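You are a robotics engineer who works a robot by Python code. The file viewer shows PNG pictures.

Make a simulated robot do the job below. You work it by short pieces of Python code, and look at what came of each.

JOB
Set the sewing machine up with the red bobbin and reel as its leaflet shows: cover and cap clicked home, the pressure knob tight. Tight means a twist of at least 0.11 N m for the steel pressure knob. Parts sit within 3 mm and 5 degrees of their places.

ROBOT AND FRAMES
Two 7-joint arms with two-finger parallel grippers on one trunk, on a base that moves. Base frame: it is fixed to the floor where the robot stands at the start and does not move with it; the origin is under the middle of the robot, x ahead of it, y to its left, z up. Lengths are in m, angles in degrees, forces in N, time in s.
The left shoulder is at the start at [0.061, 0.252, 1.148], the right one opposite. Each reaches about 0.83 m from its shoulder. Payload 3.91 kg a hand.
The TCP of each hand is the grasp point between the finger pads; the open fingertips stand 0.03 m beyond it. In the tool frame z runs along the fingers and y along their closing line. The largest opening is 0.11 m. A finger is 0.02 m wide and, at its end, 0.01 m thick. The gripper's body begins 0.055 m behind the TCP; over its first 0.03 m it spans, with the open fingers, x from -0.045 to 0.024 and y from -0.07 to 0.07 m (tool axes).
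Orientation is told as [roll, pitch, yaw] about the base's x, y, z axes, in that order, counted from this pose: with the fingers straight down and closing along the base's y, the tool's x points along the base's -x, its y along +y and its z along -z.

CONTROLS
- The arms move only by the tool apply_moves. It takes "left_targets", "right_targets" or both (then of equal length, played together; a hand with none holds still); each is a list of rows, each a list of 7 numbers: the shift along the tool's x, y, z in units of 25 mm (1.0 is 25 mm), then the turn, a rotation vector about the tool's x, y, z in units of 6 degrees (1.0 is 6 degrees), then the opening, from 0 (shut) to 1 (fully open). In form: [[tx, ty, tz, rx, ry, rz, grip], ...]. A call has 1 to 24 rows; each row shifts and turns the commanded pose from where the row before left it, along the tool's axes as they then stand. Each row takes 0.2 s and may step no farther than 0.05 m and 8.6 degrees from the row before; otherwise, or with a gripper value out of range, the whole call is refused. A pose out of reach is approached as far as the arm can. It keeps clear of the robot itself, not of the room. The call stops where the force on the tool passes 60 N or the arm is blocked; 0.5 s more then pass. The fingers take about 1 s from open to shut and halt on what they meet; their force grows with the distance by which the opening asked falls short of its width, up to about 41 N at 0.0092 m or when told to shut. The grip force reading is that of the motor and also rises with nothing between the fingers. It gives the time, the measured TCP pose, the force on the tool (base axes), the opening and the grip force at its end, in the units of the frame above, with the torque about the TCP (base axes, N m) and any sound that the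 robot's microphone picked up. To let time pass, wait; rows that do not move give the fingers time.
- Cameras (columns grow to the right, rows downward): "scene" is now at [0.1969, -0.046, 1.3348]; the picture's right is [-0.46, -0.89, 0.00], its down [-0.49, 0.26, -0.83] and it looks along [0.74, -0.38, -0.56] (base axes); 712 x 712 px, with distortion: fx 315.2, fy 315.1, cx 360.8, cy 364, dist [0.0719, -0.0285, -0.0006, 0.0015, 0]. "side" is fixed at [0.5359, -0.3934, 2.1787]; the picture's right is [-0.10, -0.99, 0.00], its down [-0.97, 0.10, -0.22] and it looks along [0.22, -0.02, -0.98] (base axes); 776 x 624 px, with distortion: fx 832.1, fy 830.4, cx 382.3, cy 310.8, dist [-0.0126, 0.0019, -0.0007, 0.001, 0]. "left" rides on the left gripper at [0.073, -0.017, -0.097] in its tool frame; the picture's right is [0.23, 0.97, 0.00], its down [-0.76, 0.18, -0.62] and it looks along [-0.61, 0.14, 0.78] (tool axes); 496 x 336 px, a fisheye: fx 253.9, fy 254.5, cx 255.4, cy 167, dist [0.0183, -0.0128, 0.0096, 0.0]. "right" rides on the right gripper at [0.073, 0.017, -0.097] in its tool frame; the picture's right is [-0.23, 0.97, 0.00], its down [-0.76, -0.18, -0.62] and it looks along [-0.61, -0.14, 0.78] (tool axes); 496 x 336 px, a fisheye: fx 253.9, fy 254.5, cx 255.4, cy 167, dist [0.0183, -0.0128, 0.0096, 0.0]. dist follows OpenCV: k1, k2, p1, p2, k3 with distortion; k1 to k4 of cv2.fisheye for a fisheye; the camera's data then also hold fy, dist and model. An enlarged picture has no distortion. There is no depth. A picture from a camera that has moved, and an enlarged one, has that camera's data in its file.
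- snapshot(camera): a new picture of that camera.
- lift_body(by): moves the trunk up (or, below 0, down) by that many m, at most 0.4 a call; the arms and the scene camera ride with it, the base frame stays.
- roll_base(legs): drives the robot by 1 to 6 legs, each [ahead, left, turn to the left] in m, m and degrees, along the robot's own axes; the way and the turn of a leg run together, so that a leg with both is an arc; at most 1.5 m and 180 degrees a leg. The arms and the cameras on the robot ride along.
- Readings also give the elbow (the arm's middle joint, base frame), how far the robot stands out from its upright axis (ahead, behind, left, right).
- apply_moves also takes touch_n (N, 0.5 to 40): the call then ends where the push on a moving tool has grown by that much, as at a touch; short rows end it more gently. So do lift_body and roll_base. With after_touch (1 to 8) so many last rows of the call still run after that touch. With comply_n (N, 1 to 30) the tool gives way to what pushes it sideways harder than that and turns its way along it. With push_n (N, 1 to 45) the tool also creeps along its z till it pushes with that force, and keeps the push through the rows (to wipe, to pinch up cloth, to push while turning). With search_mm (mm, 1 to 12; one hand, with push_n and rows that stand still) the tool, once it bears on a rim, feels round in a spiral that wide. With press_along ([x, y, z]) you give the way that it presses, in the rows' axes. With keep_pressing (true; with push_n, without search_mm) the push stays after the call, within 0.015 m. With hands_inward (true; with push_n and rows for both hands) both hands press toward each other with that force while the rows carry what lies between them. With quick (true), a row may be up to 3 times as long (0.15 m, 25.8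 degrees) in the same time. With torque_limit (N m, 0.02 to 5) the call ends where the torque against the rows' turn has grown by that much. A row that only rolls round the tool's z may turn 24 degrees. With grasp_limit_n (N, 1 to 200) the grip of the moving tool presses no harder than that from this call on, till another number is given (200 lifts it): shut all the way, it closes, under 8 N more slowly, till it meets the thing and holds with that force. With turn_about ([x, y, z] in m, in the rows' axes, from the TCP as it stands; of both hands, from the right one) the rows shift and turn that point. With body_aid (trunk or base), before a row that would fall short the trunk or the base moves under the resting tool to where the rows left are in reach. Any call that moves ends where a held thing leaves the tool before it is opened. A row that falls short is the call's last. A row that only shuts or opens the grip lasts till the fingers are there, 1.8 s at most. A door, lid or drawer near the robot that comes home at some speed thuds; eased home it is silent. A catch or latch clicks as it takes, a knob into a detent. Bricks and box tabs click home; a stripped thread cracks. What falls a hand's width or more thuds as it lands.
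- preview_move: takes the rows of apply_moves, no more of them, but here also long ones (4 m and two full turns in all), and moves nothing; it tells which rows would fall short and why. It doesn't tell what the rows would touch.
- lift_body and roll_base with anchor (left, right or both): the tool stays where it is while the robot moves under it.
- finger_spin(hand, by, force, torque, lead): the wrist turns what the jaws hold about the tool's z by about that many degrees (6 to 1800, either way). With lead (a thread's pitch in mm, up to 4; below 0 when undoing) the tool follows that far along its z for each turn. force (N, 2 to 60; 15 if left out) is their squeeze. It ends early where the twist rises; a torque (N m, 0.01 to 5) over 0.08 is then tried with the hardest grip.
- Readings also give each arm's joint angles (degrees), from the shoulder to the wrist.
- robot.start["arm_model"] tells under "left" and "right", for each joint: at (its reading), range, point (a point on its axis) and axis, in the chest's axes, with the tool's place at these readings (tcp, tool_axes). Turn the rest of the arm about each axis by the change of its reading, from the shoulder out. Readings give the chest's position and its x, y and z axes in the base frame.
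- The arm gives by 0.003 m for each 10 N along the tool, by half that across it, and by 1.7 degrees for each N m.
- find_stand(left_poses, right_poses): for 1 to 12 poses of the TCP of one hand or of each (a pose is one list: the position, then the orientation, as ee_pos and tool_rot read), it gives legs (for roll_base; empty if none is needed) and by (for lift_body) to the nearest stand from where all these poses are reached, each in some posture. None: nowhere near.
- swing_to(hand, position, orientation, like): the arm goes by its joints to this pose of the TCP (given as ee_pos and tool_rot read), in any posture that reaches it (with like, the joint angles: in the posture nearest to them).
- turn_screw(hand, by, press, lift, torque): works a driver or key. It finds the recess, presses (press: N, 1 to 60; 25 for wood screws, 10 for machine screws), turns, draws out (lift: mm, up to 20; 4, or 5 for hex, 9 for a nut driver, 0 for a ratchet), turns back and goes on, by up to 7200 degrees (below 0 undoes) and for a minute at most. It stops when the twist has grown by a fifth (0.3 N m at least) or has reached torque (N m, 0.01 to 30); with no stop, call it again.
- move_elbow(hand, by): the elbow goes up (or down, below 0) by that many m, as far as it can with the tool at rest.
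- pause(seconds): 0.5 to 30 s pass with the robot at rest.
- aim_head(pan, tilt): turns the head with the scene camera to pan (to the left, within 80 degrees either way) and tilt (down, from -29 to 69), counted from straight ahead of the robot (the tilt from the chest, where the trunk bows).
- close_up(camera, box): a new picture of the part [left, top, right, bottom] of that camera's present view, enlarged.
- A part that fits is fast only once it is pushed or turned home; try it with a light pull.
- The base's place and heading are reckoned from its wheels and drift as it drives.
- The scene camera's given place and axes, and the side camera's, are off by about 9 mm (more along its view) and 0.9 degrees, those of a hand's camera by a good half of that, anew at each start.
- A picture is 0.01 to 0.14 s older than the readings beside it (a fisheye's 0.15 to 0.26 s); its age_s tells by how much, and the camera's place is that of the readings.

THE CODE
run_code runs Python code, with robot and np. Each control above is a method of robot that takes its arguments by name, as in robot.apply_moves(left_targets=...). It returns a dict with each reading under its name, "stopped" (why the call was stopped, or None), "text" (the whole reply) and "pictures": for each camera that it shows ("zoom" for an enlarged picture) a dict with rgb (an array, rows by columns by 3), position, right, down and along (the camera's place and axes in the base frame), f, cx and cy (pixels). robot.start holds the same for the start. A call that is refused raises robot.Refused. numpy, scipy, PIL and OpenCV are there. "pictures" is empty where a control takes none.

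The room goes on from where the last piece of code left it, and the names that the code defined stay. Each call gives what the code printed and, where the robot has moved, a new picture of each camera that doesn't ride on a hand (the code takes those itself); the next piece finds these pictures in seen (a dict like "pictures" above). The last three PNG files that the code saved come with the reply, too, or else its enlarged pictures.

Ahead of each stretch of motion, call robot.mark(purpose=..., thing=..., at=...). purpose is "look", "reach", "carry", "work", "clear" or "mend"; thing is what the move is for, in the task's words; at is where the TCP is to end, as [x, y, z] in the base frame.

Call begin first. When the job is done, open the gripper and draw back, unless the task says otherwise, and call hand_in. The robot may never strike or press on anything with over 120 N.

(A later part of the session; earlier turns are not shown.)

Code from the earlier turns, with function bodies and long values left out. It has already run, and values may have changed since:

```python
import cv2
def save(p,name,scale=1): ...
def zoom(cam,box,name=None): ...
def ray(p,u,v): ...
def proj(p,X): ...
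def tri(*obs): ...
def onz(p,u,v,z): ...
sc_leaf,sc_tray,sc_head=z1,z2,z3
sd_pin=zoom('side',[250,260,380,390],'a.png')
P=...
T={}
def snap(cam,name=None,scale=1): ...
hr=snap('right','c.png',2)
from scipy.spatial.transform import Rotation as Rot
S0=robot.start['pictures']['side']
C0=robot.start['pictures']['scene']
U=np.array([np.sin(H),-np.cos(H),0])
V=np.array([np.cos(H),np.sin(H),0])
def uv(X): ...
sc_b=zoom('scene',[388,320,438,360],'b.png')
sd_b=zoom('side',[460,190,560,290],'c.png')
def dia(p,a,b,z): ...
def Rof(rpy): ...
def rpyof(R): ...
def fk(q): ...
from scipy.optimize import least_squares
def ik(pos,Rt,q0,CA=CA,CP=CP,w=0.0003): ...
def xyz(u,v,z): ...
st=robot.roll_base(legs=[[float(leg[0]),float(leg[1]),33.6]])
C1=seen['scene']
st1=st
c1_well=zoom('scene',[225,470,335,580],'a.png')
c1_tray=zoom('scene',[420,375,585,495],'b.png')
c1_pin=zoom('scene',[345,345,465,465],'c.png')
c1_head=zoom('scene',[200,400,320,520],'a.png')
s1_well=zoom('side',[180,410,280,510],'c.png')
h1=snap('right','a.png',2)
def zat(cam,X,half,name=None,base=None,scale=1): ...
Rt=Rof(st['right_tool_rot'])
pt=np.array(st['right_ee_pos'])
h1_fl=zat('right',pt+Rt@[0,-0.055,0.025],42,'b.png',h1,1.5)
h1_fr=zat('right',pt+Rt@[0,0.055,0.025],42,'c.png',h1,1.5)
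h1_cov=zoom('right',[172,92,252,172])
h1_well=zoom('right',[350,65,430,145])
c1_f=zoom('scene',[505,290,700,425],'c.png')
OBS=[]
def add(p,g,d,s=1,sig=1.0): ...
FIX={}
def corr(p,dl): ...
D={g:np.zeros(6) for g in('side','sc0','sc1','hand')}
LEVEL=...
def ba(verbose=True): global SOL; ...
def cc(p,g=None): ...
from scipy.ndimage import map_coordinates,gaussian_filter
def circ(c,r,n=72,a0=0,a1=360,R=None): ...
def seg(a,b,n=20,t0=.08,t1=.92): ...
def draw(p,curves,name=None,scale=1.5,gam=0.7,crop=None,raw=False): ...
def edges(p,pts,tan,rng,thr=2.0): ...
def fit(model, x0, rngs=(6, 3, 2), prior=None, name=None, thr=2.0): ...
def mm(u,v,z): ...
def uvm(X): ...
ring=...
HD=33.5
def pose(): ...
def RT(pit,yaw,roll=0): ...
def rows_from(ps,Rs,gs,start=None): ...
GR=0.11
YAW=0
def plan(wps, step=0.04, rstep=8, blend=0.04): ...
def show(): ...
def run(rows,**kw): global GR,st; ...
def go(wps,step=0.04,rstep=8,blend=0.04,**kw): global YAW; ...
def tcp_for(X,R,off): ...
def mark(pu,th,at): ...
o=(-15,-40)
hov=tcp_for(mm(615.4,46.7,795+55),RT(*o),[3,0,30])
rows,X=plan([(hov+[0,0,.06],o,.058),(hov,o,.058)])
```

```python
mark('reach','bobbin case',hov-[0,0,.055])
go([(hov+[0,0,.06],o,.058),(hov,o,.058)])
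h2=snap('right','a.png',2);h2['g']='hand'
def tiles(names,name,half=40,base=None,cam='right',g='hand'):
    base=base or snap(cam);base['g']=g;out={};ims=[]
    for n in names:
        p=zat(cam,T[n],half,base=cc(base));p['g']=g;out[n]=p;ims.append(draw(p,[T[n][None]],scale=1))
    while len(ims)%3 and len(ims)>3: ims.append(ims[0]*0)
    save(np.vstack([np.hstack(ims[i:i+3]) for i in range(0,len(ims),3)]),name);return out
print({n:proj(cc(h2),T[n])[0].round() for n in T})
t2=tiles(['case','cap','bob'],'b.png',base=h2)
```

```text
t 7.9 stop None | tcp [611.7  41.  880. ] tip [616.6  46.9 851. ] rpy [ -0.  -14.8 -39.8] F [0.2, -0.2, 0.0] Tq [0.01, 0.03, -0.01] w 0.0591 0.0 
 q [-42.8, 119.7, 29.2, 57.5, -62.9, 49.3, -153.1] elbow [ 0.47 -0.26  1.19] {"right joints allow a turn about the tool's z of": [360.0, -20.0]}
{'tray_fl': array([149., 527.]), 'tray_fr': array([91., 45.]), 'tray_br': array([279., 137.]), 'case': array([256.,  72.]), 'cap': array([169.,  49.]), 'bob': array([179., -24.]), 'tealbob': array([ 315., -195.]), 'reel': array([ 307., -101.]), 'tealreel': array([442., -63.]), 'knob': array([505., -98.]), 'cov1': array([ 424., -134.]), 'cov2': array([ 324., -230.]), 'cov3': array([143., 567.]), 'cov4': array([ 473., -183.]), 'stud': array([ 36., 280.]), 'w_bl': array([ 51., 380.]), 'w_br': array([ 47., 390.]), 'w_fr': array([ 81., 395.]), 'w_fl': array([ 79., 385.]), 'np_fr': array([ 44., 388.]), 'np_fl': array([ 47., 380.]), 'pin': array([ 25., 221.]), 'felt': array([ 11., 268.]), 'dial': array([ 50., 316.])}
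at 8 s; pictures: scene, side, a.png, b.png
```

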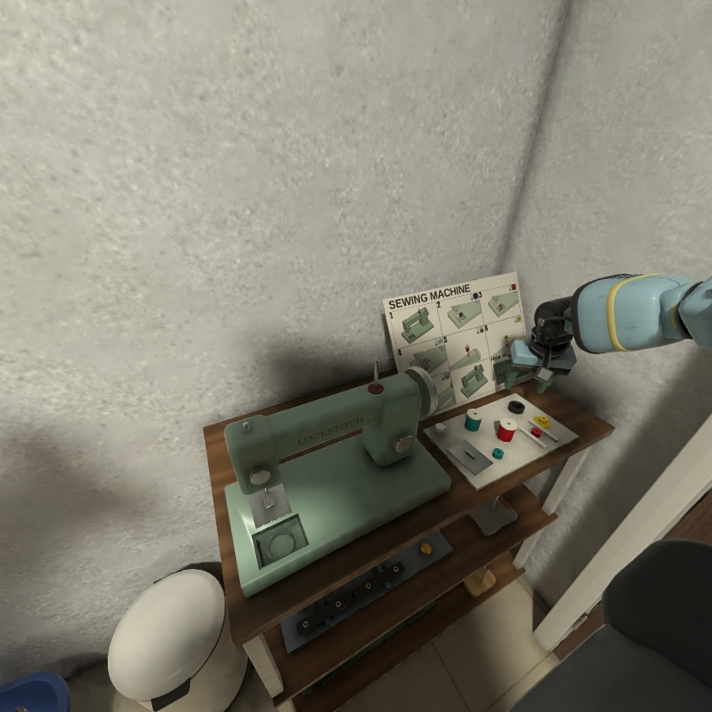

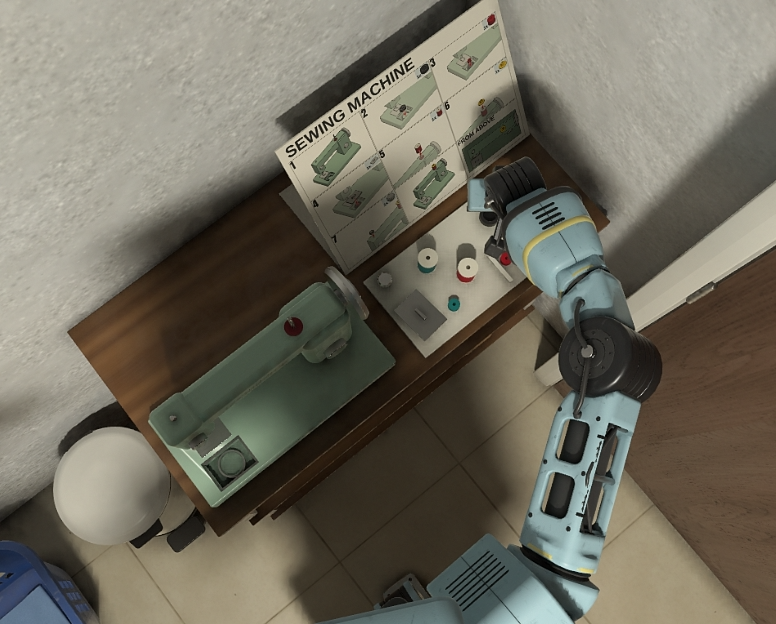

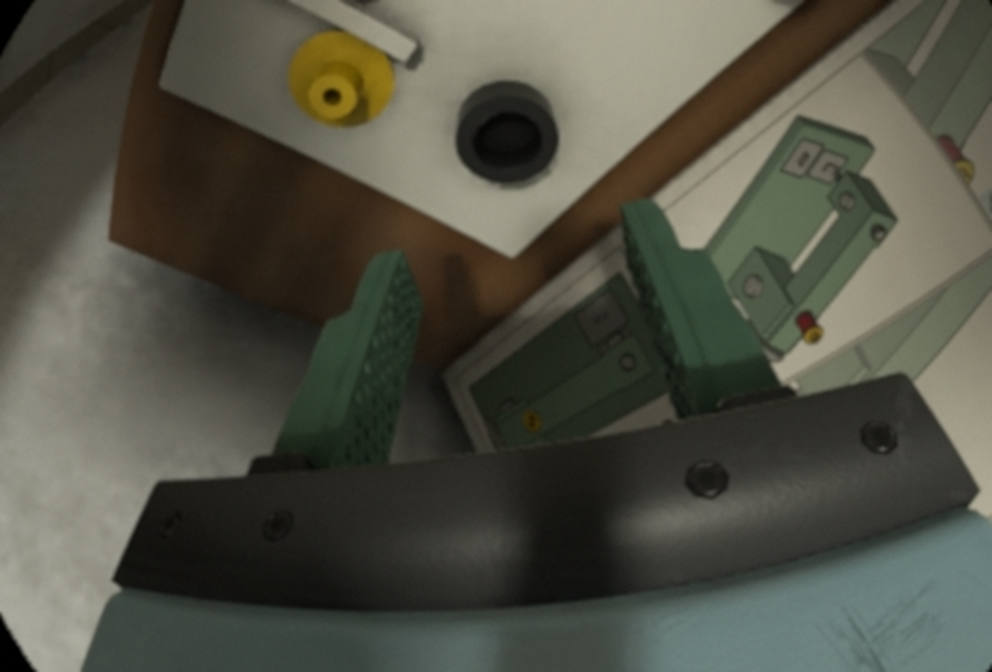

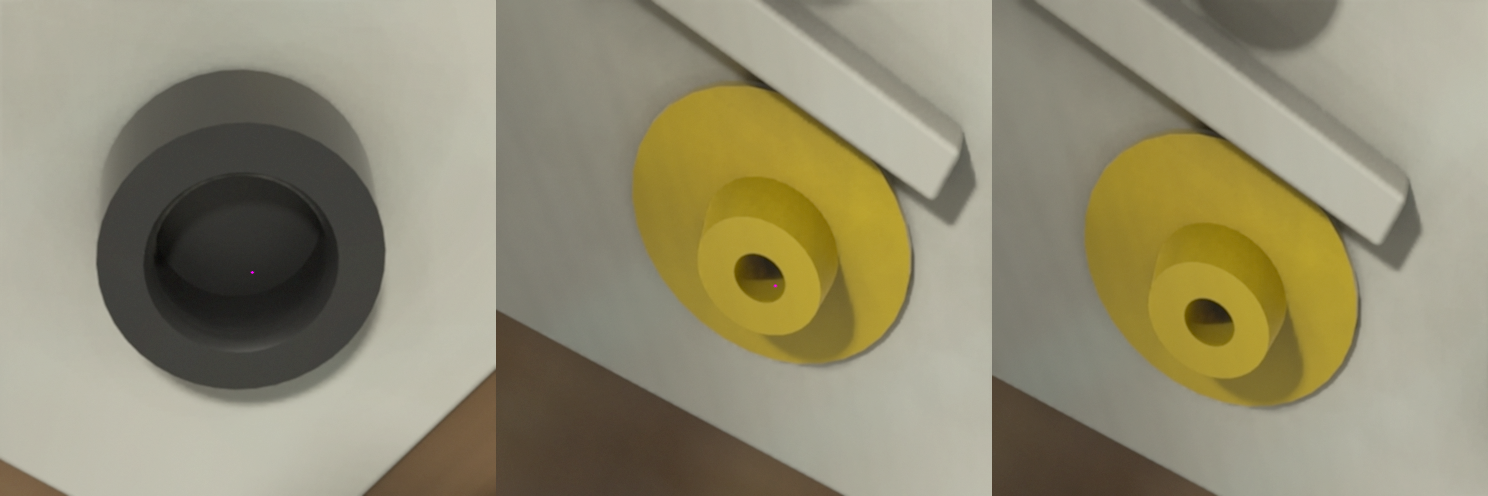

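```python
def cfit(p,px,z,dias,name=None,rngs=(8,4,2)):
    x0=uvm(onz(cc(p),*px,z))
    x=fit(lambda x:[(p,circ(mm(*x[:3]),d/2000)) for d in dias],x0,rngs=rngs,name=name)
    return x,proj(cc(p),mm(*x))[0]
x,px=cfit(t2['case'],(241,262),.7988,[36,24.2],'a.png');print(px);add(t2['case'],'hand',dict(case=px),sig=1.5)
x,px=cfit(t2['cap'],(264,278),.7988,[16,6.5]);print(px);add(t2['cap'],'hand',dict(cap=px),sig=1.5)
OBS[:]=[o_ for o_ in OBS if not(o_[2]=='case' and o_[0] is sc_tray)]
p,R=pose();C2=snap('scene');C2['g']='sc1';print(C2['position'],C1['position'])
c2_f=zat('scene',p+R@[0,0,.03],30,base=cc(C2));c2_f['g']='sc1'
def pads(w=None):
    p,R=pose();w=w or st['right_grip_width']
    return np.array([p+R@[x*.98,s*(w/2+.0002),0.0298] for s in(-1,1) for x in(0.01,-0.01)])
draw(c2_f,[pads()],'b.png',scale=1.5);print(proj(cc(c2_f),pads())*1.5)
c2_g=zat('scene',p+R@[0,0,-.06],55,'c.png',base=cc(C2));c2_g['g']='sc1'
```

```text
fit [615.03  44.35 800.09] med 0.31 n 138
[240.8587 266.948 ]
fit [631.45 -14.68 800.66] med 0.24 n 143
[263.3697 278.0783]
[ 0.3591 -0.3028  1.3348] [ 0.3595 -0.3031  1.3348]
[[797.6238 629.5322]
 [774.7729 512.2149]
 [319.3165 570.9743]
 [304.5616 456.1272]]
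at 8 s; pictures: a.png, b.png, c.png
```

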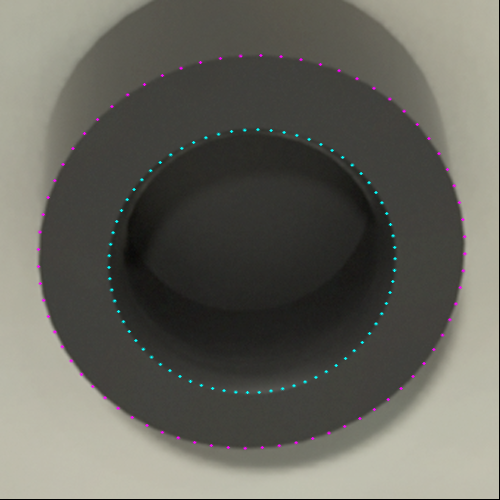

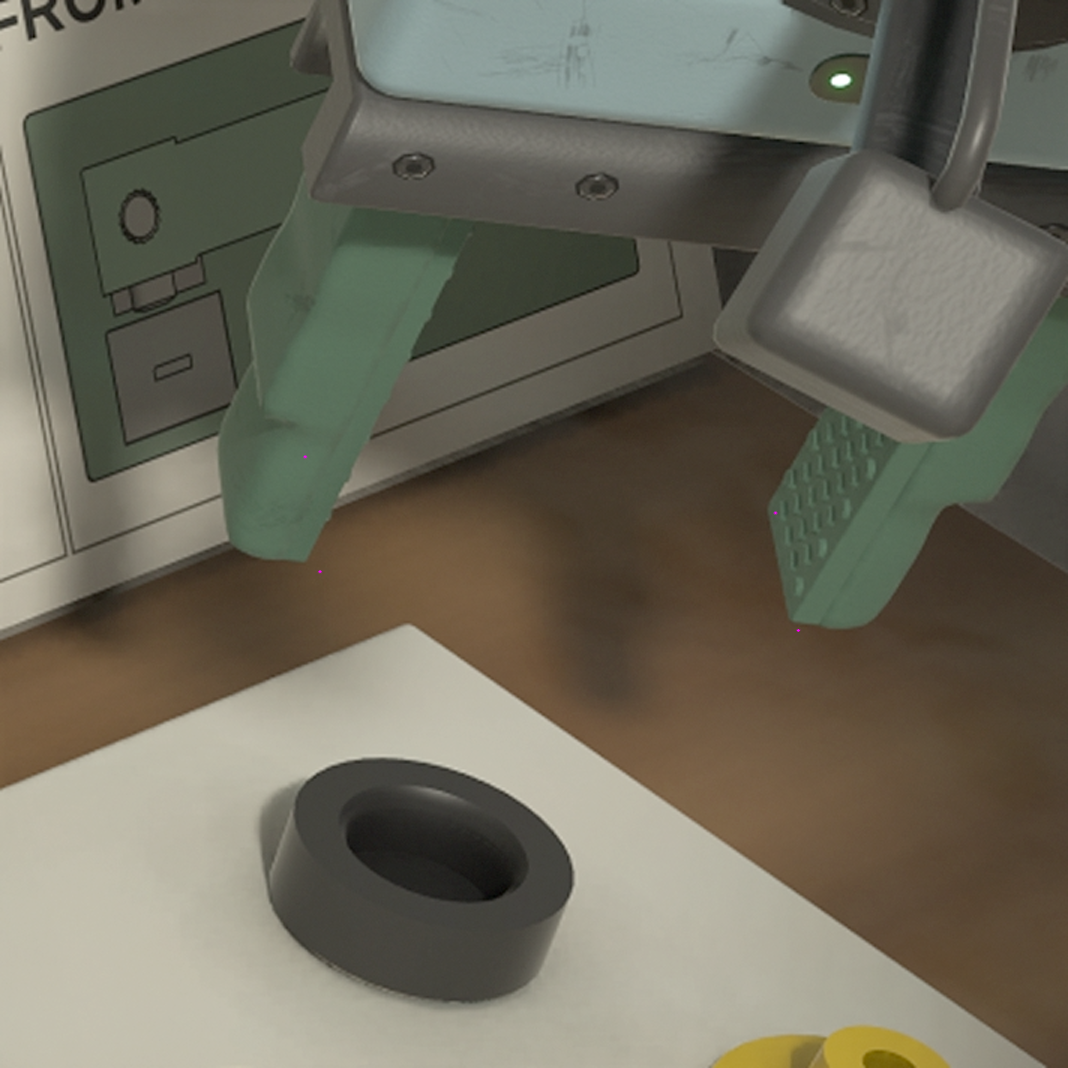

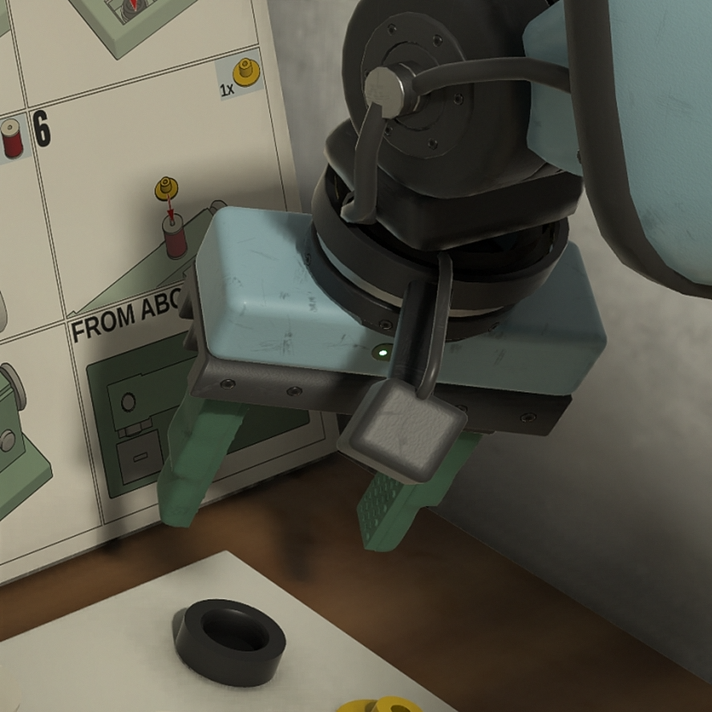

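```python
p,R=pose();w=st['right_grip_width']
h2_fl=zat('right',p+R@[0,-w/2,.028],25,base=cc(h2));h2_fr=zat('right',p+R@[0,w/2,.028],25,base=cc(h2));h2_fl['g']=h2_fr['g']='hand'
save(np.hstack([draw(h2_fl,[pads()],scale=1.5),draw(h2_fr,[pads()],scale=1.5)]),'a.png')
print(proj(cc(h2_fl),pads()[:2])*1.5,proj(cc(h2_fr),pads()[2:])*1.5+[744,0])
r=robot.snapshot(camera='right');print(r['text'],r.keys())
```

```text
[[324.5125 201.7609]
 [454.1035 522.0553]] [[1088.3787  177.4869]
 [1122.5651  539.8374]]
taken dict_keys(['stopped', 'text', 'taken', 'pictures'])
at 8 s; pictures: a.png
```

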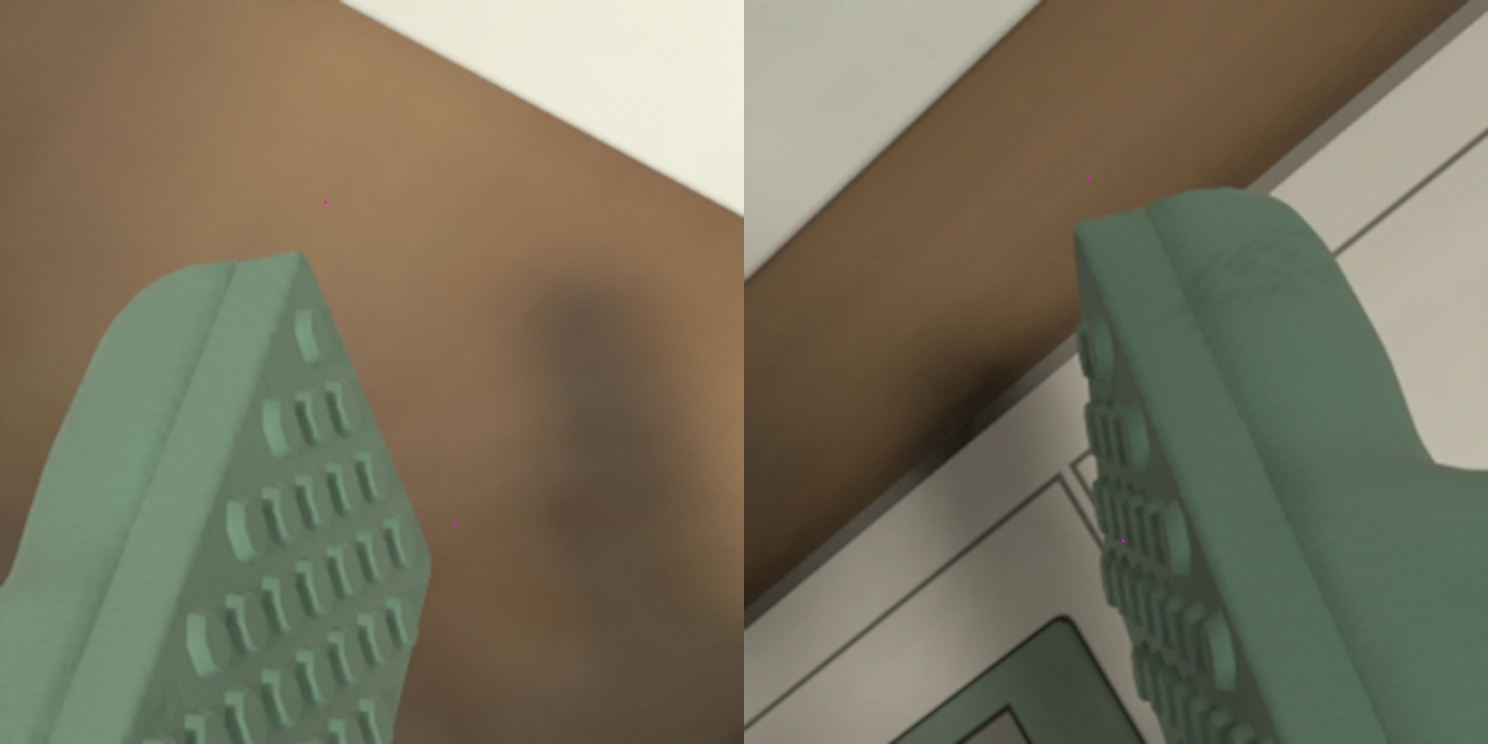

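```python
def camA(p):
    A=np.stack([p['right'],p['down'],p['along']],1);uu,_,vv=np.linalg.svd(A);return uu@vv
for pic,s_ in((hr,robot.start),(h1,st1),(h1_fl,st1),(h2,st),(h2_fl,st)):
    R_=Rof(s_['right_tool_rot']);print(R_.T@(pic['position']-s_['right_ee_pos'])*1000,Rot.from_matrix(R_.T@camA(pic)).as_rotvec(degrees=True))
print(st['pictures'].keys())
for k,v in st['pictures'].items(): print(k,v['position'])
print(h2['position'],st['text'])
```

```text
[ 72.4331  18.8736 -96.7   ] [-27.4605 -34.591   98.6383]
[ 72.8058  17.0098 -96.7   ] [-27.5524 -34.5808  98.8569]
[ 72.8058  17.0098 -96.7   ] [-27.5524 -34.5808  98.8569]
[ 71.4352  15.7694 -97.9991] [-27.5273 -34.6263  98.6829]
[ 71.4352  15.7694 -97.9991] [-27.5273 -34.6263  98.6829]
dict_keys([])
[ 0.8936 -0.6116  0.9565] time_s: 7.9
left_ee_pos: [0.2578, 0.0803, 1.2285]
left_tool_rot: [0.0, 0.0, 33.5]
left_force: [-0.3, -0.4, -0.1]
left_ft_torque: [0.01, -0.04, -0.03]
left_grip_width: 0.11
left_gripper_force: 0.1
left_joint angles: [20.6, 121.5, 41.1, 117.5, -45.4, 101.3, -134.6]
left_elbow: [-0.0367, 0.12, 1.3356]
right_ee_pos: [0.9854, -0.6376, 0.88]
right_tool_rot: [0.0, -14.8, -6.3]
right_force: [0.2, -0.2, 0.0]
right_ft_torque: [0.01, 0.03, -0.01]
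right_grip_width: 0.0591
right_gripper_force: 0.0
right_joint angles: [-42.8, 119.7, 29.2, 57.5, -62.9, 49.3, -153.1]
right_elbow: [0.661, -0.6858, 1.189]
right joints allow a turn about the tool's z of: [360.0, -20.0]
trunk travel left (down, up): [-0.411, 0.103]
robot x, y, heading: [0.1713, -0.3732, 33.4]
stands out: [0.577, 0.286, 0.606, 0.72]
chest position: [0.2064, -0.3511, 1.1567]
chest axes: [[0.7515, 0.4978, -0.4331], [-0.5523, 0.8337, -0.0001], [0.361, 0.2392, 0.9014]]
head pan, tilt: [-27.6, 33.9]
at 8 s; pictures: none, as the robot has not moved
```

```python
R_=Rof(st1['right_tool_rot']);CT=R_.T@(h1['position']-st1['right_ee_pos']);CR=R_.T@camA(h1)
def toolpose(pic):
    R=camA(pic)@CR.T;return pic['position']-R@CT,R
STOP={}
def newstop(k,pic,w=None):
    p,R=toolpose(pic);STOP[k]=dict(p=p,R=R,w=w or st['right_grip_width'],d=np.zeros(6));pic['k']=k;pic['g']='hand'
def spose(k,d=None):
    s=STOP[k];d=s['d'] if d is None else d
    return s['p']+d[:3]/1000,Rot.from_rotvec(np.radians(d[3:])).as_matrix()@s['R']
def handcam(pic,dh,d=None):
    q=dict(pic)
    if 'k' in pic:
        p,R=spose(pic['k'],d);q['position']=p+R@CT;q['right'],q['down'],q['along']=(R@CR).T
    return corr(q,dh)
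def cc(p,g=None):
    g=g or p['g'];return handcam(p,D['hand']) if g=='hand' else corr(p,D[g])
newstop(1,h1,0.1101);newstop(2,h2)
for p_ in(h1_fl,h1_fr,h1_cov,h1_well): p_['k']=1
for p_ in(h2_fl,h2_fr,*t2.values()): p_['k']=2
OBS[:]=[o_ for o_ in OBS if not o_[2].startswith('pad')]
# tool points: name '@k:name'
add(h1_fl,'hand',{'@1:mp':(354,225),'@1:mm':(466,430)},1.5,1.2)
add(h1_fr,'hand',{'@1:pp':(391,224),'@1:pm':(383,464)},1.5,1.2)
add(c1_f,'sc1',{'@1:mp':(473,416),'@1:mm':(387,373),'@1:s1':(489,133),'@1:s2':(563,108),'@1:bp':(417,199)},1,1.2)
add(h2_fl,'hand',{'@2:mp':(301,250),'@2:mm':(432,562)},1.5,1.8)
add(h2_fr,'hand',{'@2:pp':(1074-744,223)},1.5,1.8)
add(c2_f,'sc1',{'@2:mp':(792,622),'@2:mm':(768,511),'@2:pp':(307,561),'@2:s1':(413,166),'@2:s2':(597,186),'@2:bp':(311,198)},1.5,1.2)
add(h2,'hand',{'@2:s1':(879,437),'@2:s2':(707,479),'@2:s3':(277,525),'@2:s4':(170,523),'@2:bp':(906,373),'@2:bm':(158,482)},2,.6)
x,px=cfit(c2_f,(435/1.5,842/1.5),.7988,[36,24.2]);add(c2_f,'sc1',dict(case=px))
G0=np.array([.6,9.9,24.3,56,35,-61,24,70,-55]);GS=np.array([.3,.2,.5,5,5,5,.5,.7,.7]);G=G0.copy()
def tpoint(n,w,G):
    if n[0] in 'mp': return np.array([G[1]*(1 if n[1]=='p' else -1),(w*500+G[0])*(1 if n[0]=='p' else -1),29.9])/1000
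    if n[0]=='s': return np.array([G[2],[G[3],G[4],-G[4],-G[3]][int(n[1])-1],G[5]])/1000
    return np.array([G[6],G[7]*(1 if n[1]=='p' else -1),G[8]])/1000
RANGE=[]
def ba(verbose=True):
    global G
    gs=list(D);ks=list(STOP);ns=sorted({o[2] for o in OBS if o[2][0]!='@'});a=6*len(gs);b=a+6*len(ks);c=b+len(G)
    x0=np.concatenate([D[g] for g in gs]+[STOP[k]['d'] for k in ks]+[G]+[T[n]*1000 for n in ns])
    def un(x): return {g:x[6*i:6*i+6] for i,g in enumerate(gs)},{k:x[a+6*i:][:6] for i,k in enumerate(ks)},x[b:c],{n:x[c+3*i:][:3]/1000 for i,n in enumerate(ns)}
    byp={}
    for o in OBS: byp.setdefault(id(o[0]),[]).append(o)
    order=[o for l in byp.values() for o in l];tn={o[2] for o in OBS if o[2][0]=='@'}
    def f(x):
        d,sd,g_,t=un(x);r=[];ps={k:spose(k,sd[k]) for k in ks}
        for n in tn:
            k,m=n[1:].split(':');k=int(k);t[n]=ps[k][0]+ps[k][1]@tpoint(m,STOP[k]['w'],g_)
        for l in byp.values():
            p=l[0][0];q=handcam(p,d['hand'],sd[p['k']]) if l[0][1]=='hand' else corr(p,d[l[0][1]])
            r.append(((proj(q,[t[o[2]] for o in l])-[o[3:5] for o in l])/np.array([[o[5]] for o in l])).ravel())
        for g in gs: r.append(d[g]/(np.array([3,3,5,.4,.4,.4]) if g=='hand' else np.array([7,7,10,.7,.7,.7])))
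        for k in ks: r.append(sd[k]/[.9,.9,.9,.1,.1,.1])
        r.append((g_-G0)/GS);r.append((d['sc0']-d['sc1'])/[6,6,6,.4,.4,.4])
        q0,q1=corr(C0,d['sc0']),corr(C1,d['sc1'])
        r.append([(q0[k][2]-C0[k][2]-q1[k][2]+C1[k][2])/0.0005 for k in('position','right','along')])
        r.append([(t[a_][2]-t[b_][2])/0.0001 for a_,b_ in LEVEL]); r.append((t['pin']-t['felt'])[:2]/0.0001)
        return np.concatenate(r)
    x=x0.copy()
    for it in range(4):
        r=f(x);J=np.stack([(f(x+1e-3*e)-r)/1e-3 for e in np.eye(len(x))],1);dx=np.zeros(len(x))
        for j in range(8):
            w=(1+((r+J@dx)/1.5)**2)**-.25;dx=np.linalg.lstsq(J*w[:,None],-r*w,rcond=None)[0]
        x=x+dx
    d,sd,G,t=un(x);D.update(d);T.update(t)
    for k in ks: STOP[k]['d']=sd[k]
    dd,ss,gg,tt=un(np.sqrt(np.diag(np.linalg.inv(J.T@J))))
    rr=f(x)[:2*len(order)].reshape(-1,2);print('rms',rr.std())
    for o,e in zip(order,rr):
        if np.abs(e).max()>2.3: print('big',o[1],o[2],e.round(1))
    if verbose:
        for g in gs: print(g,d[g].round(2),dd[g].round(2))
        for k in ks: print('stop',k,sd[k].round(2),uvm(spose(k)[0]).round(1))
        print('G',G.round(2))
        for n in ns: print(n,uvm(t[n]).round(1),(tt[n]*1000).round(1))
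ba()
```

```text
fit [614.33  46.37 799.35] med 0.24 n 121
rms 0.624866698161507
big sc0 cov2 [-0.4  2.8]
big sc1 @2:mm [ 0.8 -3.1]
side [ 2.05 -3.96  4.24 -0.22  0.31  0.35] [2.49 3.22 2.57 0.13 0.1  0.1 ]
sc0 [ 8.32  6.13 10.66 -0.11  0.83  0.2 ] [1.6  1.23 2.03 0.07 0.09 0.09]
sc1 [ 7.22  8.13  7.51 -0.1   0.67  0.09] [1.21 0.98 1.3  0.08 0.09 0.08]
hand [-0.59  0.74  5.76 -0.03 -0.4  -0.3 ] [0.17 0.25 0.31 0.1  0.07 0.05]
stop 1 [-0.47  0.16  0.42 -0.04  0.04 -0.02] [ 256.4 -197.  1189.5]
stop 2 [ 0.48  0.12 -0.16  0.05  0.03  0.01] [613.5  41.5 881.5]
G [  0.79   9.72  23.45  46.19  25.41 -63.89  22.41  55.72 -55.07]
bob [584.6 -33.1 800.4] [0.9 0.8 1. ]
cap [630.3 -15.  802.8] [0.9 0.8 1. ]
case [613.7  43.7 802.4] [0.9 0.8 1. ]
cov1 [431.9  26.5 791.4] [0.9 0.8 1. ]
cov2 [438.2 -47.7 791.4] [0.8 0.7 1. ]
cov3 [384.7 -52.5 791.4] [0.8 0.7 1. ]
cov4 [377.9  21.1 791.4] [0.9 0.7 1. ]
felt [219.9  65.4 985.4] [1.  0.9 0.9]
knob [399.   71.  806.2] [1.  0.8 1.1]
np_fl [-20.   26.5 815.7] [1.1 1.3 1.3]
np_fr [ 39.4  25.7 815.7] [1.  1.2 1.2]
pin [ 219.9   65.4 1043.3] [1.  0.9 1. ]
reel [514.4  -7.8 832.3] [0.8 0.7 0.9]
stud [  6.   67.7 999.5] [1.1 1.3 1.1]
tealbob [462.2 -37.  800.4] [0.8 0.7 1. ]
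tealreel [473.7  47.8 832.3] [0.9 0.7 0.9]
w_bl [-28.4  19.9 815.6] [1.1 1.3 1.2]
w_br [ 47.4  19.2 815.6] [1.  1.2 1.2]
w_fl [-29.  -35.6 815.6] [1.1 1.3 1.2]
w_fr [ 46.7 -36.4 815.6] [1.  1.1 1.2]
at 8 s; pictures: none, as the robot has not moved
```

```python
G0=np.array([.6,9.9,23.5,46,25.4,-64,23,56,-55]);GS=np.array([.3,.2,1,5,5,5,1,5,.7])
OBS[:]=[o_ for o_ in OBS if not(o_[2]=='@2:mm' and o_[1]=='sc1')]
ba()
cfit(t2['case'],(241,267),T['case'][2],[36,24.2]);cfit(t2['cap'],(264,278),T['cap'][2],[16])
case=fit(lambda x:[(p,circ(mm(*x[:3]),x[3+i]/2000)) for p in(t2['case'],c2_f) for i in(0,1)]+[(p,circ(mm(x[0],x[1],x[5]),x[3]/2000,30,160,270)) for p in(t2['case'],c2_f)],[*uvm(T['case']),36,24,T['case'][2]*1000-13],name='b.png')
```

```text
rms 0.5840700057697261
big sc0 cov2 [-0.3  2.8]
side [ 2.71 -4.29  4.58 -0.24  0.29  0.36] [2.52 3.22 2.6  0.13 0.1  0.1 ]
sc0 [ 8.57  5.64 10.94 -0.15  0.81  0.23] [1.63 1.24 2.04 0.07 0.09 0.09]
sc1 [ 7.55  7.73  7.81 -0.14  0.65  0.11] [1.23 0.98 1.31 0.08 0.09 0.08]
hand [-0.57  0.85  5.94  0.03 -0.41 -0.3 ] [0.18 0.26 0.32 0.11 0.07 0.05]
stop 1 [-0.31  0.09  0.5  -0.01  0.02 -0.03] [ 256.6 -196.9 1189.6]
stop 2 [ 0.3   0.21 -0.23  0.01 -0.01  0.01] [613.3  41.4 881.4]
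G [  0.75   9.72  23.35  46.12  25.36 -63.83  22.31  55.58 -55.01]
bob [584.6 -33.1 800.1] [0.9 0.8 1. ]
cap [630.3 -15.  802.4] [0.9 0.8 1. ]
case [613.8  43.7 802. ] [0.9 0.8 1. ]
cov1 [431.9  26.4 791.2] [0.9 0.8 1. ]
cov2 [438.2 -47.7 791.2] [0.8 0.7 1. ]
cov3 [384.7 -52.5 791.2] [0.8 0.7 1. ]
cov4 [378.   21.1 791.2] [0.9 0.7 1. ]
felt [220.   65.3 985.4] [1.  0.9 0.9]
knob [399.  71. 806.] [1.  0.8 1.1]
np_fl [-19.9  26.5 815.8] [1.1 1.3 1.3]
np_fr [ 39.5  25.7 815.8] [1.  1.2 1.3]
pin [ 220.    65.3 1043.2] [1.  0.9 1. ]
reel [514.5  -7.8 832.1] [0.9 0.8 1. ]
stud [  6.3  67.6 999.6] [1.2 1.3 1.1]
tealbob [462.2 -37.  800.1] [0.8 0.7 1. ]
tealreel [473.7  47.8 832.1] [0.9 0.7 1. ]
w_bl [-28.3  19.9 815.7] [1.1 1.3 1.2]
w_br [ 47.5  19.2 815.7] [1.  1.2 1.2]
w_fl [-28.9 -35.6 815.7] [1.1 1.3 1.2]
w_fr [ 46.8 -36.4 815.7] [1.  1.1 1.2]
fit [614.36  44.16 800.71] med 0.28 n 138
fit [630.9  -14.87 801.11] med 0.23 n 71
fit [613.59  43.51 802.37  35.55  24.05 789.59] med 0.31 n 304
at 8 s; pictures: b.png
```

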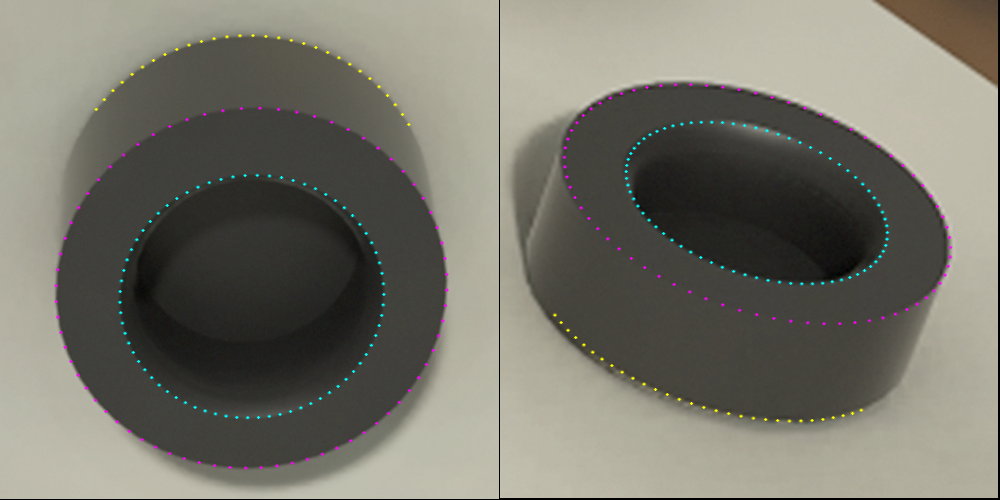

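```python
EST=None
def pose():
    if EST is not None and EST[0] is st: return EST[1].copy(),EST[2].copy()
    return np.array(st['right_ee_pos'],float),Rof(st['right_tool_rot'])
def setest(k):
    global EST
    EST=(st,*spose(k))
setest(2)
gp=tcp_for(mm(613.8,43.7,801.8-4.2),RT(*o),[2,0,30]);print(uvm(gp))
go([(gp,o,.048)],step=.025)
def look(k,names=(),half=40):
    h=snap('right');newstop(k,h);C=snap('scene');C['g']='sc1';STOP[k]['h']=h;STOP[k]['C']=C
    print('pic pose',uvm(STOP[k]['p']).round(1),(rpyof(STOP[k]['R'])-[0,0,HD]).round(2));return h,C
def hz(k,X,half=40):
    p=zat('right',X,half,base=cc(STOP[k]['h']));p['g']='hand';p['k']=k;return p
def cz(k,X,half=30):
    p=zat('scene',X,half,base=cc(STOP[k]['C']));p['g']='sc1';return p
def sz(X,half=50):
    S0['g']='side';p=zat('side',X,half,base=cc(S0));p['g']='side';return p
def padl(k):
    p,R=spose(k);return [seg(p+R@tpoint(s+'p',STOP[k]['w'],G),p+R@tpoint(s+'m',STOP[k]['w'],G),5,0,1) for s in 'mp']
look(3);a=hz(3,T['case'],60);b=cz(3,T['case'])
save(np.hstack([draw(a,padl(3)+[circ(T['case'],.018)],scale=1.5),draw(b,padl(3)+[circ(T['case'],.018)],scale=744/712)]),'a.png')
```

```text
[610.0508  39.2319 827.0954]
t 9.5 stop None | tcp [607.4  40.7 827.1] tip [612.5  46.8 798.2] rpy [ -0.  -15.3 -40.3] F [-0.9, 0.2, -0.1] Tq [0.0, -0.02, 0.0] w 0.0468 0.2 
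 q [-52.2, 121.7, 30.8, 54.9, -59.6, 42.7, -153.2] elbow [ 0.47 -0.25  1.16] {"right joints allow a turn about the tool's z of": [360.0, -20.0]}
pic pose [607.6  40.6 825.5] [ -0.07 -15.21 -40.19]
at 10 s; pictures: scene, side, a.png
```

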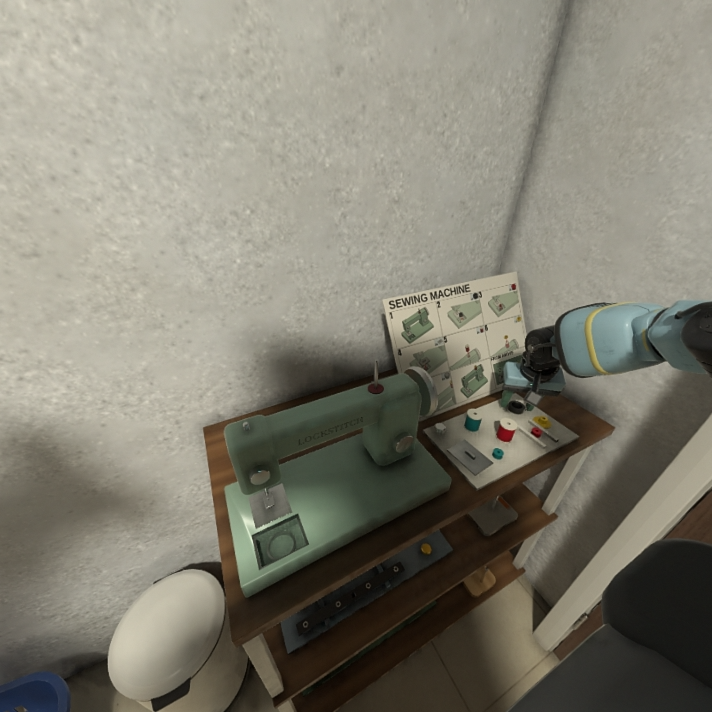

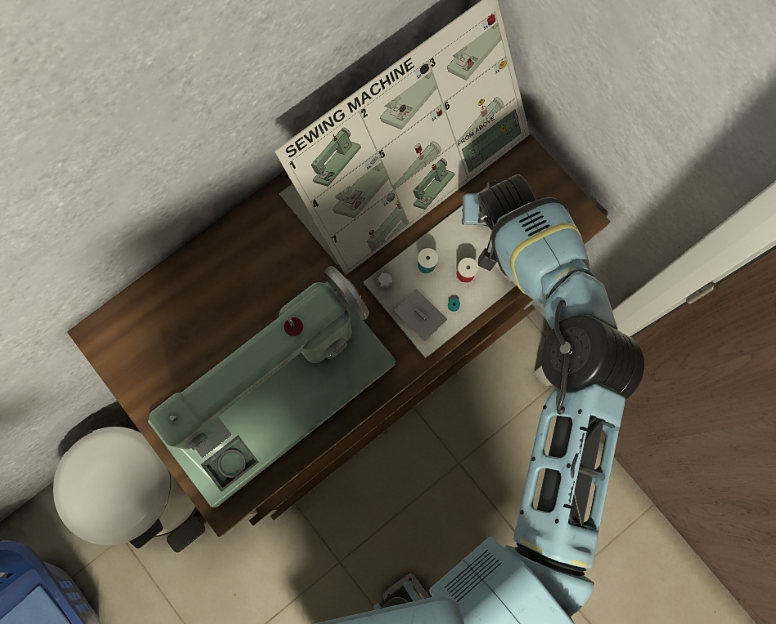

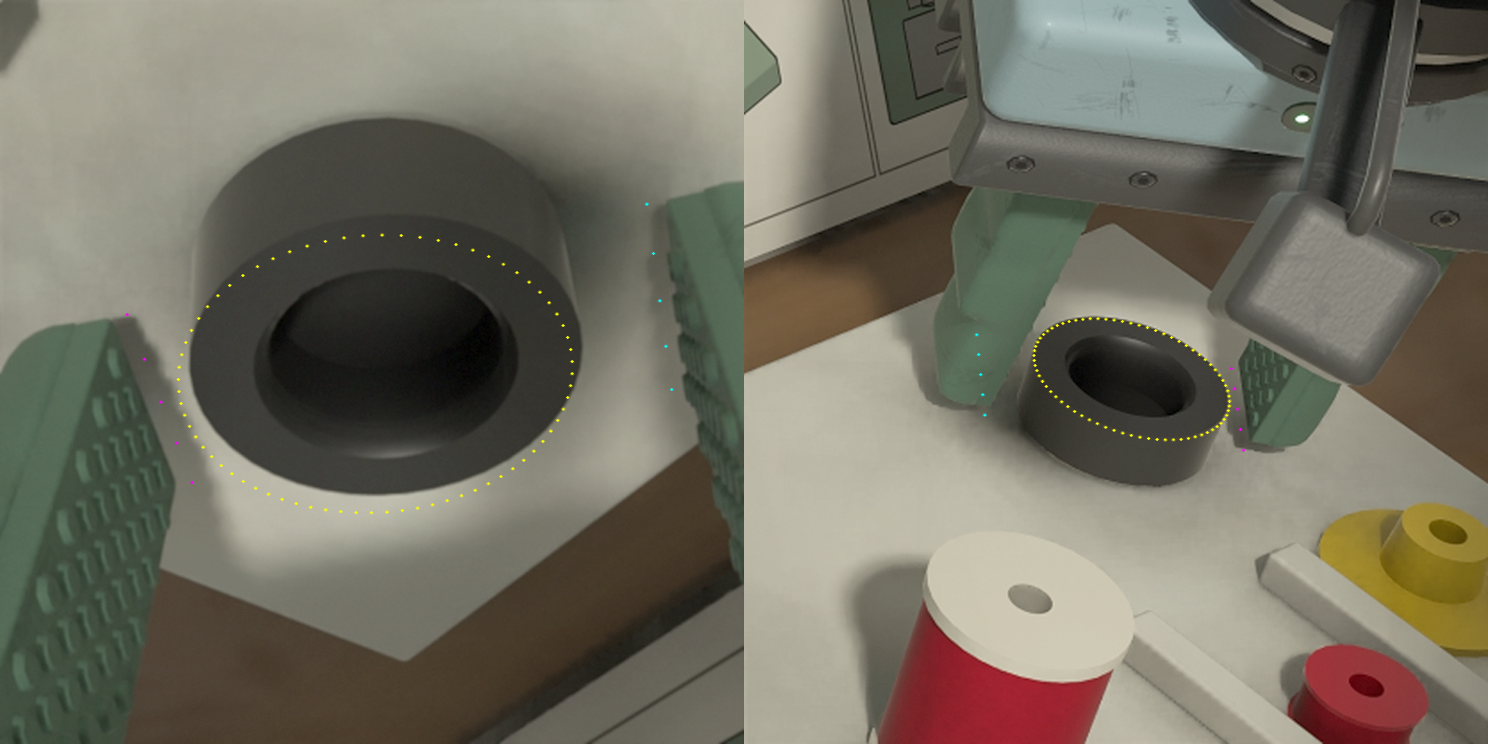

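```python
import inspect
h3_c,c3_c=a,b
x,px=cfit(a,(386/1.5,364/1.5),T['case'][2],[35.8,24.1]);add(a,'hand',dict(case=px),sig=.8)
add(a,'hand',{'@3:mp':(110,319),'@3:mm':(176,487),'@3:pp':(668,200)},1.5,1)
s_=744/712
add(b,'sc1',{'@3:s1':(1020.5-744,163.5),'@3:s2':(1143-744,179.5),'@3:s3':(1444.5-744,218.5),'@3:pp':(975-744,404),'@3:mp':(1251-744,443),'reel':(1030-744,598.5),'cap':(1448-744,531.5),'bob':(1366.5-744,685)},s_,1.1)
x,px=cfit(b,proj(cc(b),T['case'])[0],T['case'][2],[35.8,24.1]);add(b,'sc1',dict(case=px))
for k in STOP: STOP[k]['w0']=STOP[k]['w']
def ba(verbose=True,only=None):
    global G
    gs=list(D);ks=list(STOP);ns=sorted({o[2] for o in OBS if o[2][0]!='@'});a=6*len(gs);b=a+7*len(ks);c=b+len(G)
    for k in ks: STOP[k].setdefault('w0',STOP[k]['w'])
    x0=np.concatenate([D[g] for g in gs]+[np.r_[STOP[k]['d'],STOP[k]['w']*1000] for k in ks]+[G]+[T[n]*1000 for n in ns])
    def un(x): return {g:x[6*i:6*i+6] for i,g in enumerate(gs)},{k:x[a+7*i:][:7] for i,k in enumerate(ks)},x[b:c],{n:x[c+3*i:][:3]/1000 for i,n in enumerate(ns)}
    byp={}
    for o in OBS: byp.setdefault(id(o[0]),[]).append(o)
    order=[o for l in byp.values() for o in l];tn={o[2] for o in OBS if o[2][0]=='@'}
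    def f(x):
        d,sd,g_,t=un(x);r=[];ps={k:spose(k,sd[k][:6]) for k in ks}
        for n in tn:
            k,m=n[1:].split(':');k=int(k);t[n]=ps[k][0]+ps[k][1]@tpoint(m,sd[k][6]/1000,g_)
        for l in byp.values():
            p=l[0][0];q=handcam(p,d['hand'],sd[p['k']][:6]) if l[0][1]=='hand' else corr(p,d[l[0][1]])
            r.append(((proj(q,[t[o[2]] for o in l])-[o[3:5] for o in l])/np.array([[o[5]] for o in l])).ravel())
        for g in gs: r.append(d[g]/(np.array([3,3,5,.4,.4,.4]) if g=='hand' else np.array([7,7,10,.7,.7,.7])))
        for k in ks: r.append((sd[k]-np.r_[np.zeros(6),STOP[k]['w0']*1000])/[.9,.9,.9,.1,.1,.1,.15 if k==1 else 3])
        r.append((g_-G0)/GS);r.append((d['sc0']-d['sc1'])/[6,6,6,.4,.4,.4])
        q0,q1=corr(C0,d['sc0']),corr(C1,d['sc1'])
        r.append([(q0[k][2]-C0[k][2]-q1[k][2]+C1[k][2])/0.0005 for k in('position','right','along')])
        r.append([(t[a_][2]-t[b_][2])/0.0001 for a_,b_ in LEVEL]); r.append((t['pin']-t['felt'])[:2]/0.0001)
        return np.concatenate(r)
    x=x0.copy()
    for it in range(3):
        r=f(x);dx=np.zeros(len(x))
        if it<2: J=np.stack([(f(x+1e-3*e)-r)/1e-3 for e in np.eye(len(x))],1)
        for j in range(8):
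            w=(1+((r+J@dx)/1.5)**2)**-.25;dx=np.linalg.lstsq(J*w[:,None],-r*w,rcond=None)[0]
        x=x+dx
    d,sd,G,t=un(x);D.update(d);T.update(t)
    for k in ks: STOP[k]['d']=sd[k][:6];STOP[k]['w']=sd[k][6]/1000
    dd,ss,gg,tt=un(np.sqrt(np.diag(np.linalg.inv(J.T@J))))
    rr=f(x)[:2*len(order)].reshape(-1,2);print('rms',rr.std())
    for o,e in zip(order,rr):
        if np.abs(e).max()>2.9: print('big',o[1],o[0].get('k'),o[2],e.round(1))
    for k in ks[-3:]: print('stop',k,sd[k].round(2),uvm(spose(k)[0]).round(1),(rpyof(spose(k)[1])-[0,0,HD]).round(2))
    if verbose:
        for g in gs: print(g,d[g].round(2),dd[g].round(2))
        print('G',G.round(2))
    for n in (only or (ns if verbose else [])): print(n,uvm(t[n]).round(1),(tt[n]*1000).round(1))
ba(only=['case','bob','w_fl'])
def intool(k,X):
    p,R=spose(k);return (R.T@(X-p)*1000).round(2)
print(intool(3,T['case']-[0,0,.0042]),[uvm(l[0]) for l in padl(3)])
```

```text
fit [612.09  43.73 800.95] med 0.26 n 135
fit [612.17  43.21 803.63] med 0.24 n 133
rms 0.6963129246391715
big sc1 None @3:pp [3.5 0.7]
big sc1 None @3:mp [4.4 0.3]
stop 1 [ -0.44   0.46   0.27  -0.03   0.    -0.03 110.11] [ 256.2 -196.8 1189.4] [-0.02  0.02 -0.03]
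stop 2 [-0.42  0.71 -0.44 -0.   -0.02 -0.   59.14] [612.5  41.1 881.2] [ -0.14 -14.83 -39.66]
stop 3 [ 1.03 -0.92  0.43  0.26 -0.01  0.04 50.34] [608.9  40.9 825.9] [  0.2  -15.19 -40.22]
side [ 2.46 -4.08  6.35 -0.26  0.3   0.31] [2.42 3.2  2.57 0.13 0.1  0.09]
sc0 [ 9.24  5.39 11.45 -0.19  0.79  0.18] [1.52 1.2  2.05 0.06 0.08 0.08]
sc1 [ 7.54  7.79  8.1  -0.2   0.65  0.08] [1.17 0.97 1.35 0.07 0.08 0.07]
hand [-0.7   0.99  6.03  0.1  -0.37 -0.31] [0.16 0.24 0.37 0.1  0.07 0.04]
G [  0.72   9.72  23.38  45.94  25.23 -63.87  22.33  55.42 -55.06]
case [612.5  43.2 802.5] [0.7 0.6 0.8]
bob [583.6 -33.5 800.3] [0.7 0.6 0.8]
w_fl [-28.9 -36.4 816.1] [1.  1.2 1.1]
[ 3.34 -1.31 27.74] [array([627.6537,  23.1142, 794.4479]), array([588.0847,  56.5122, 794.625 ])]
at 10 s; pictures: none, as the robot has not moved
```

```python
setest(3)
gp=tcp_for(T['case']-[0,0,.0044],RT(*o),[2.5,0,30])
rows=rows_from([gp,gp],[RT(*o)]*2,[.044,0])
run(rows,grasp_limit_n=22)
look(4);a=hz(4,T['case'],60);b=cz(4,T['case'])
save(np.hstack([draw(a,padl(4)+[circ(T['case'],.018)],scale=1.5),draw(b,padl(4)+[circ(T['case'],.018)],scale=744/712)]),'a.png')
```

```text
t 10.5 stop None | tcp [609.4  39.  827.8] tip [614.4  44.8 798.8] rpy [  0.  -14.9 -40.2] F [-0.1, -0.3, 0.2] Tq [0.0, 0.03, 0.01] w 0.035 19.2 
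 q [-51.8, 121.5, 30.6, 55.1, -59.6, 43.2, -153.4] elbow [ 0.47 -0.24  1.16] {"right joints allow a turn about the tool's z of": [360.0, -20.0]}
pic pose [609.2  39.1 828.2] [ -0.08 -14.78 -40.13]
at 11 s; pictures: scene, side, a.png
```

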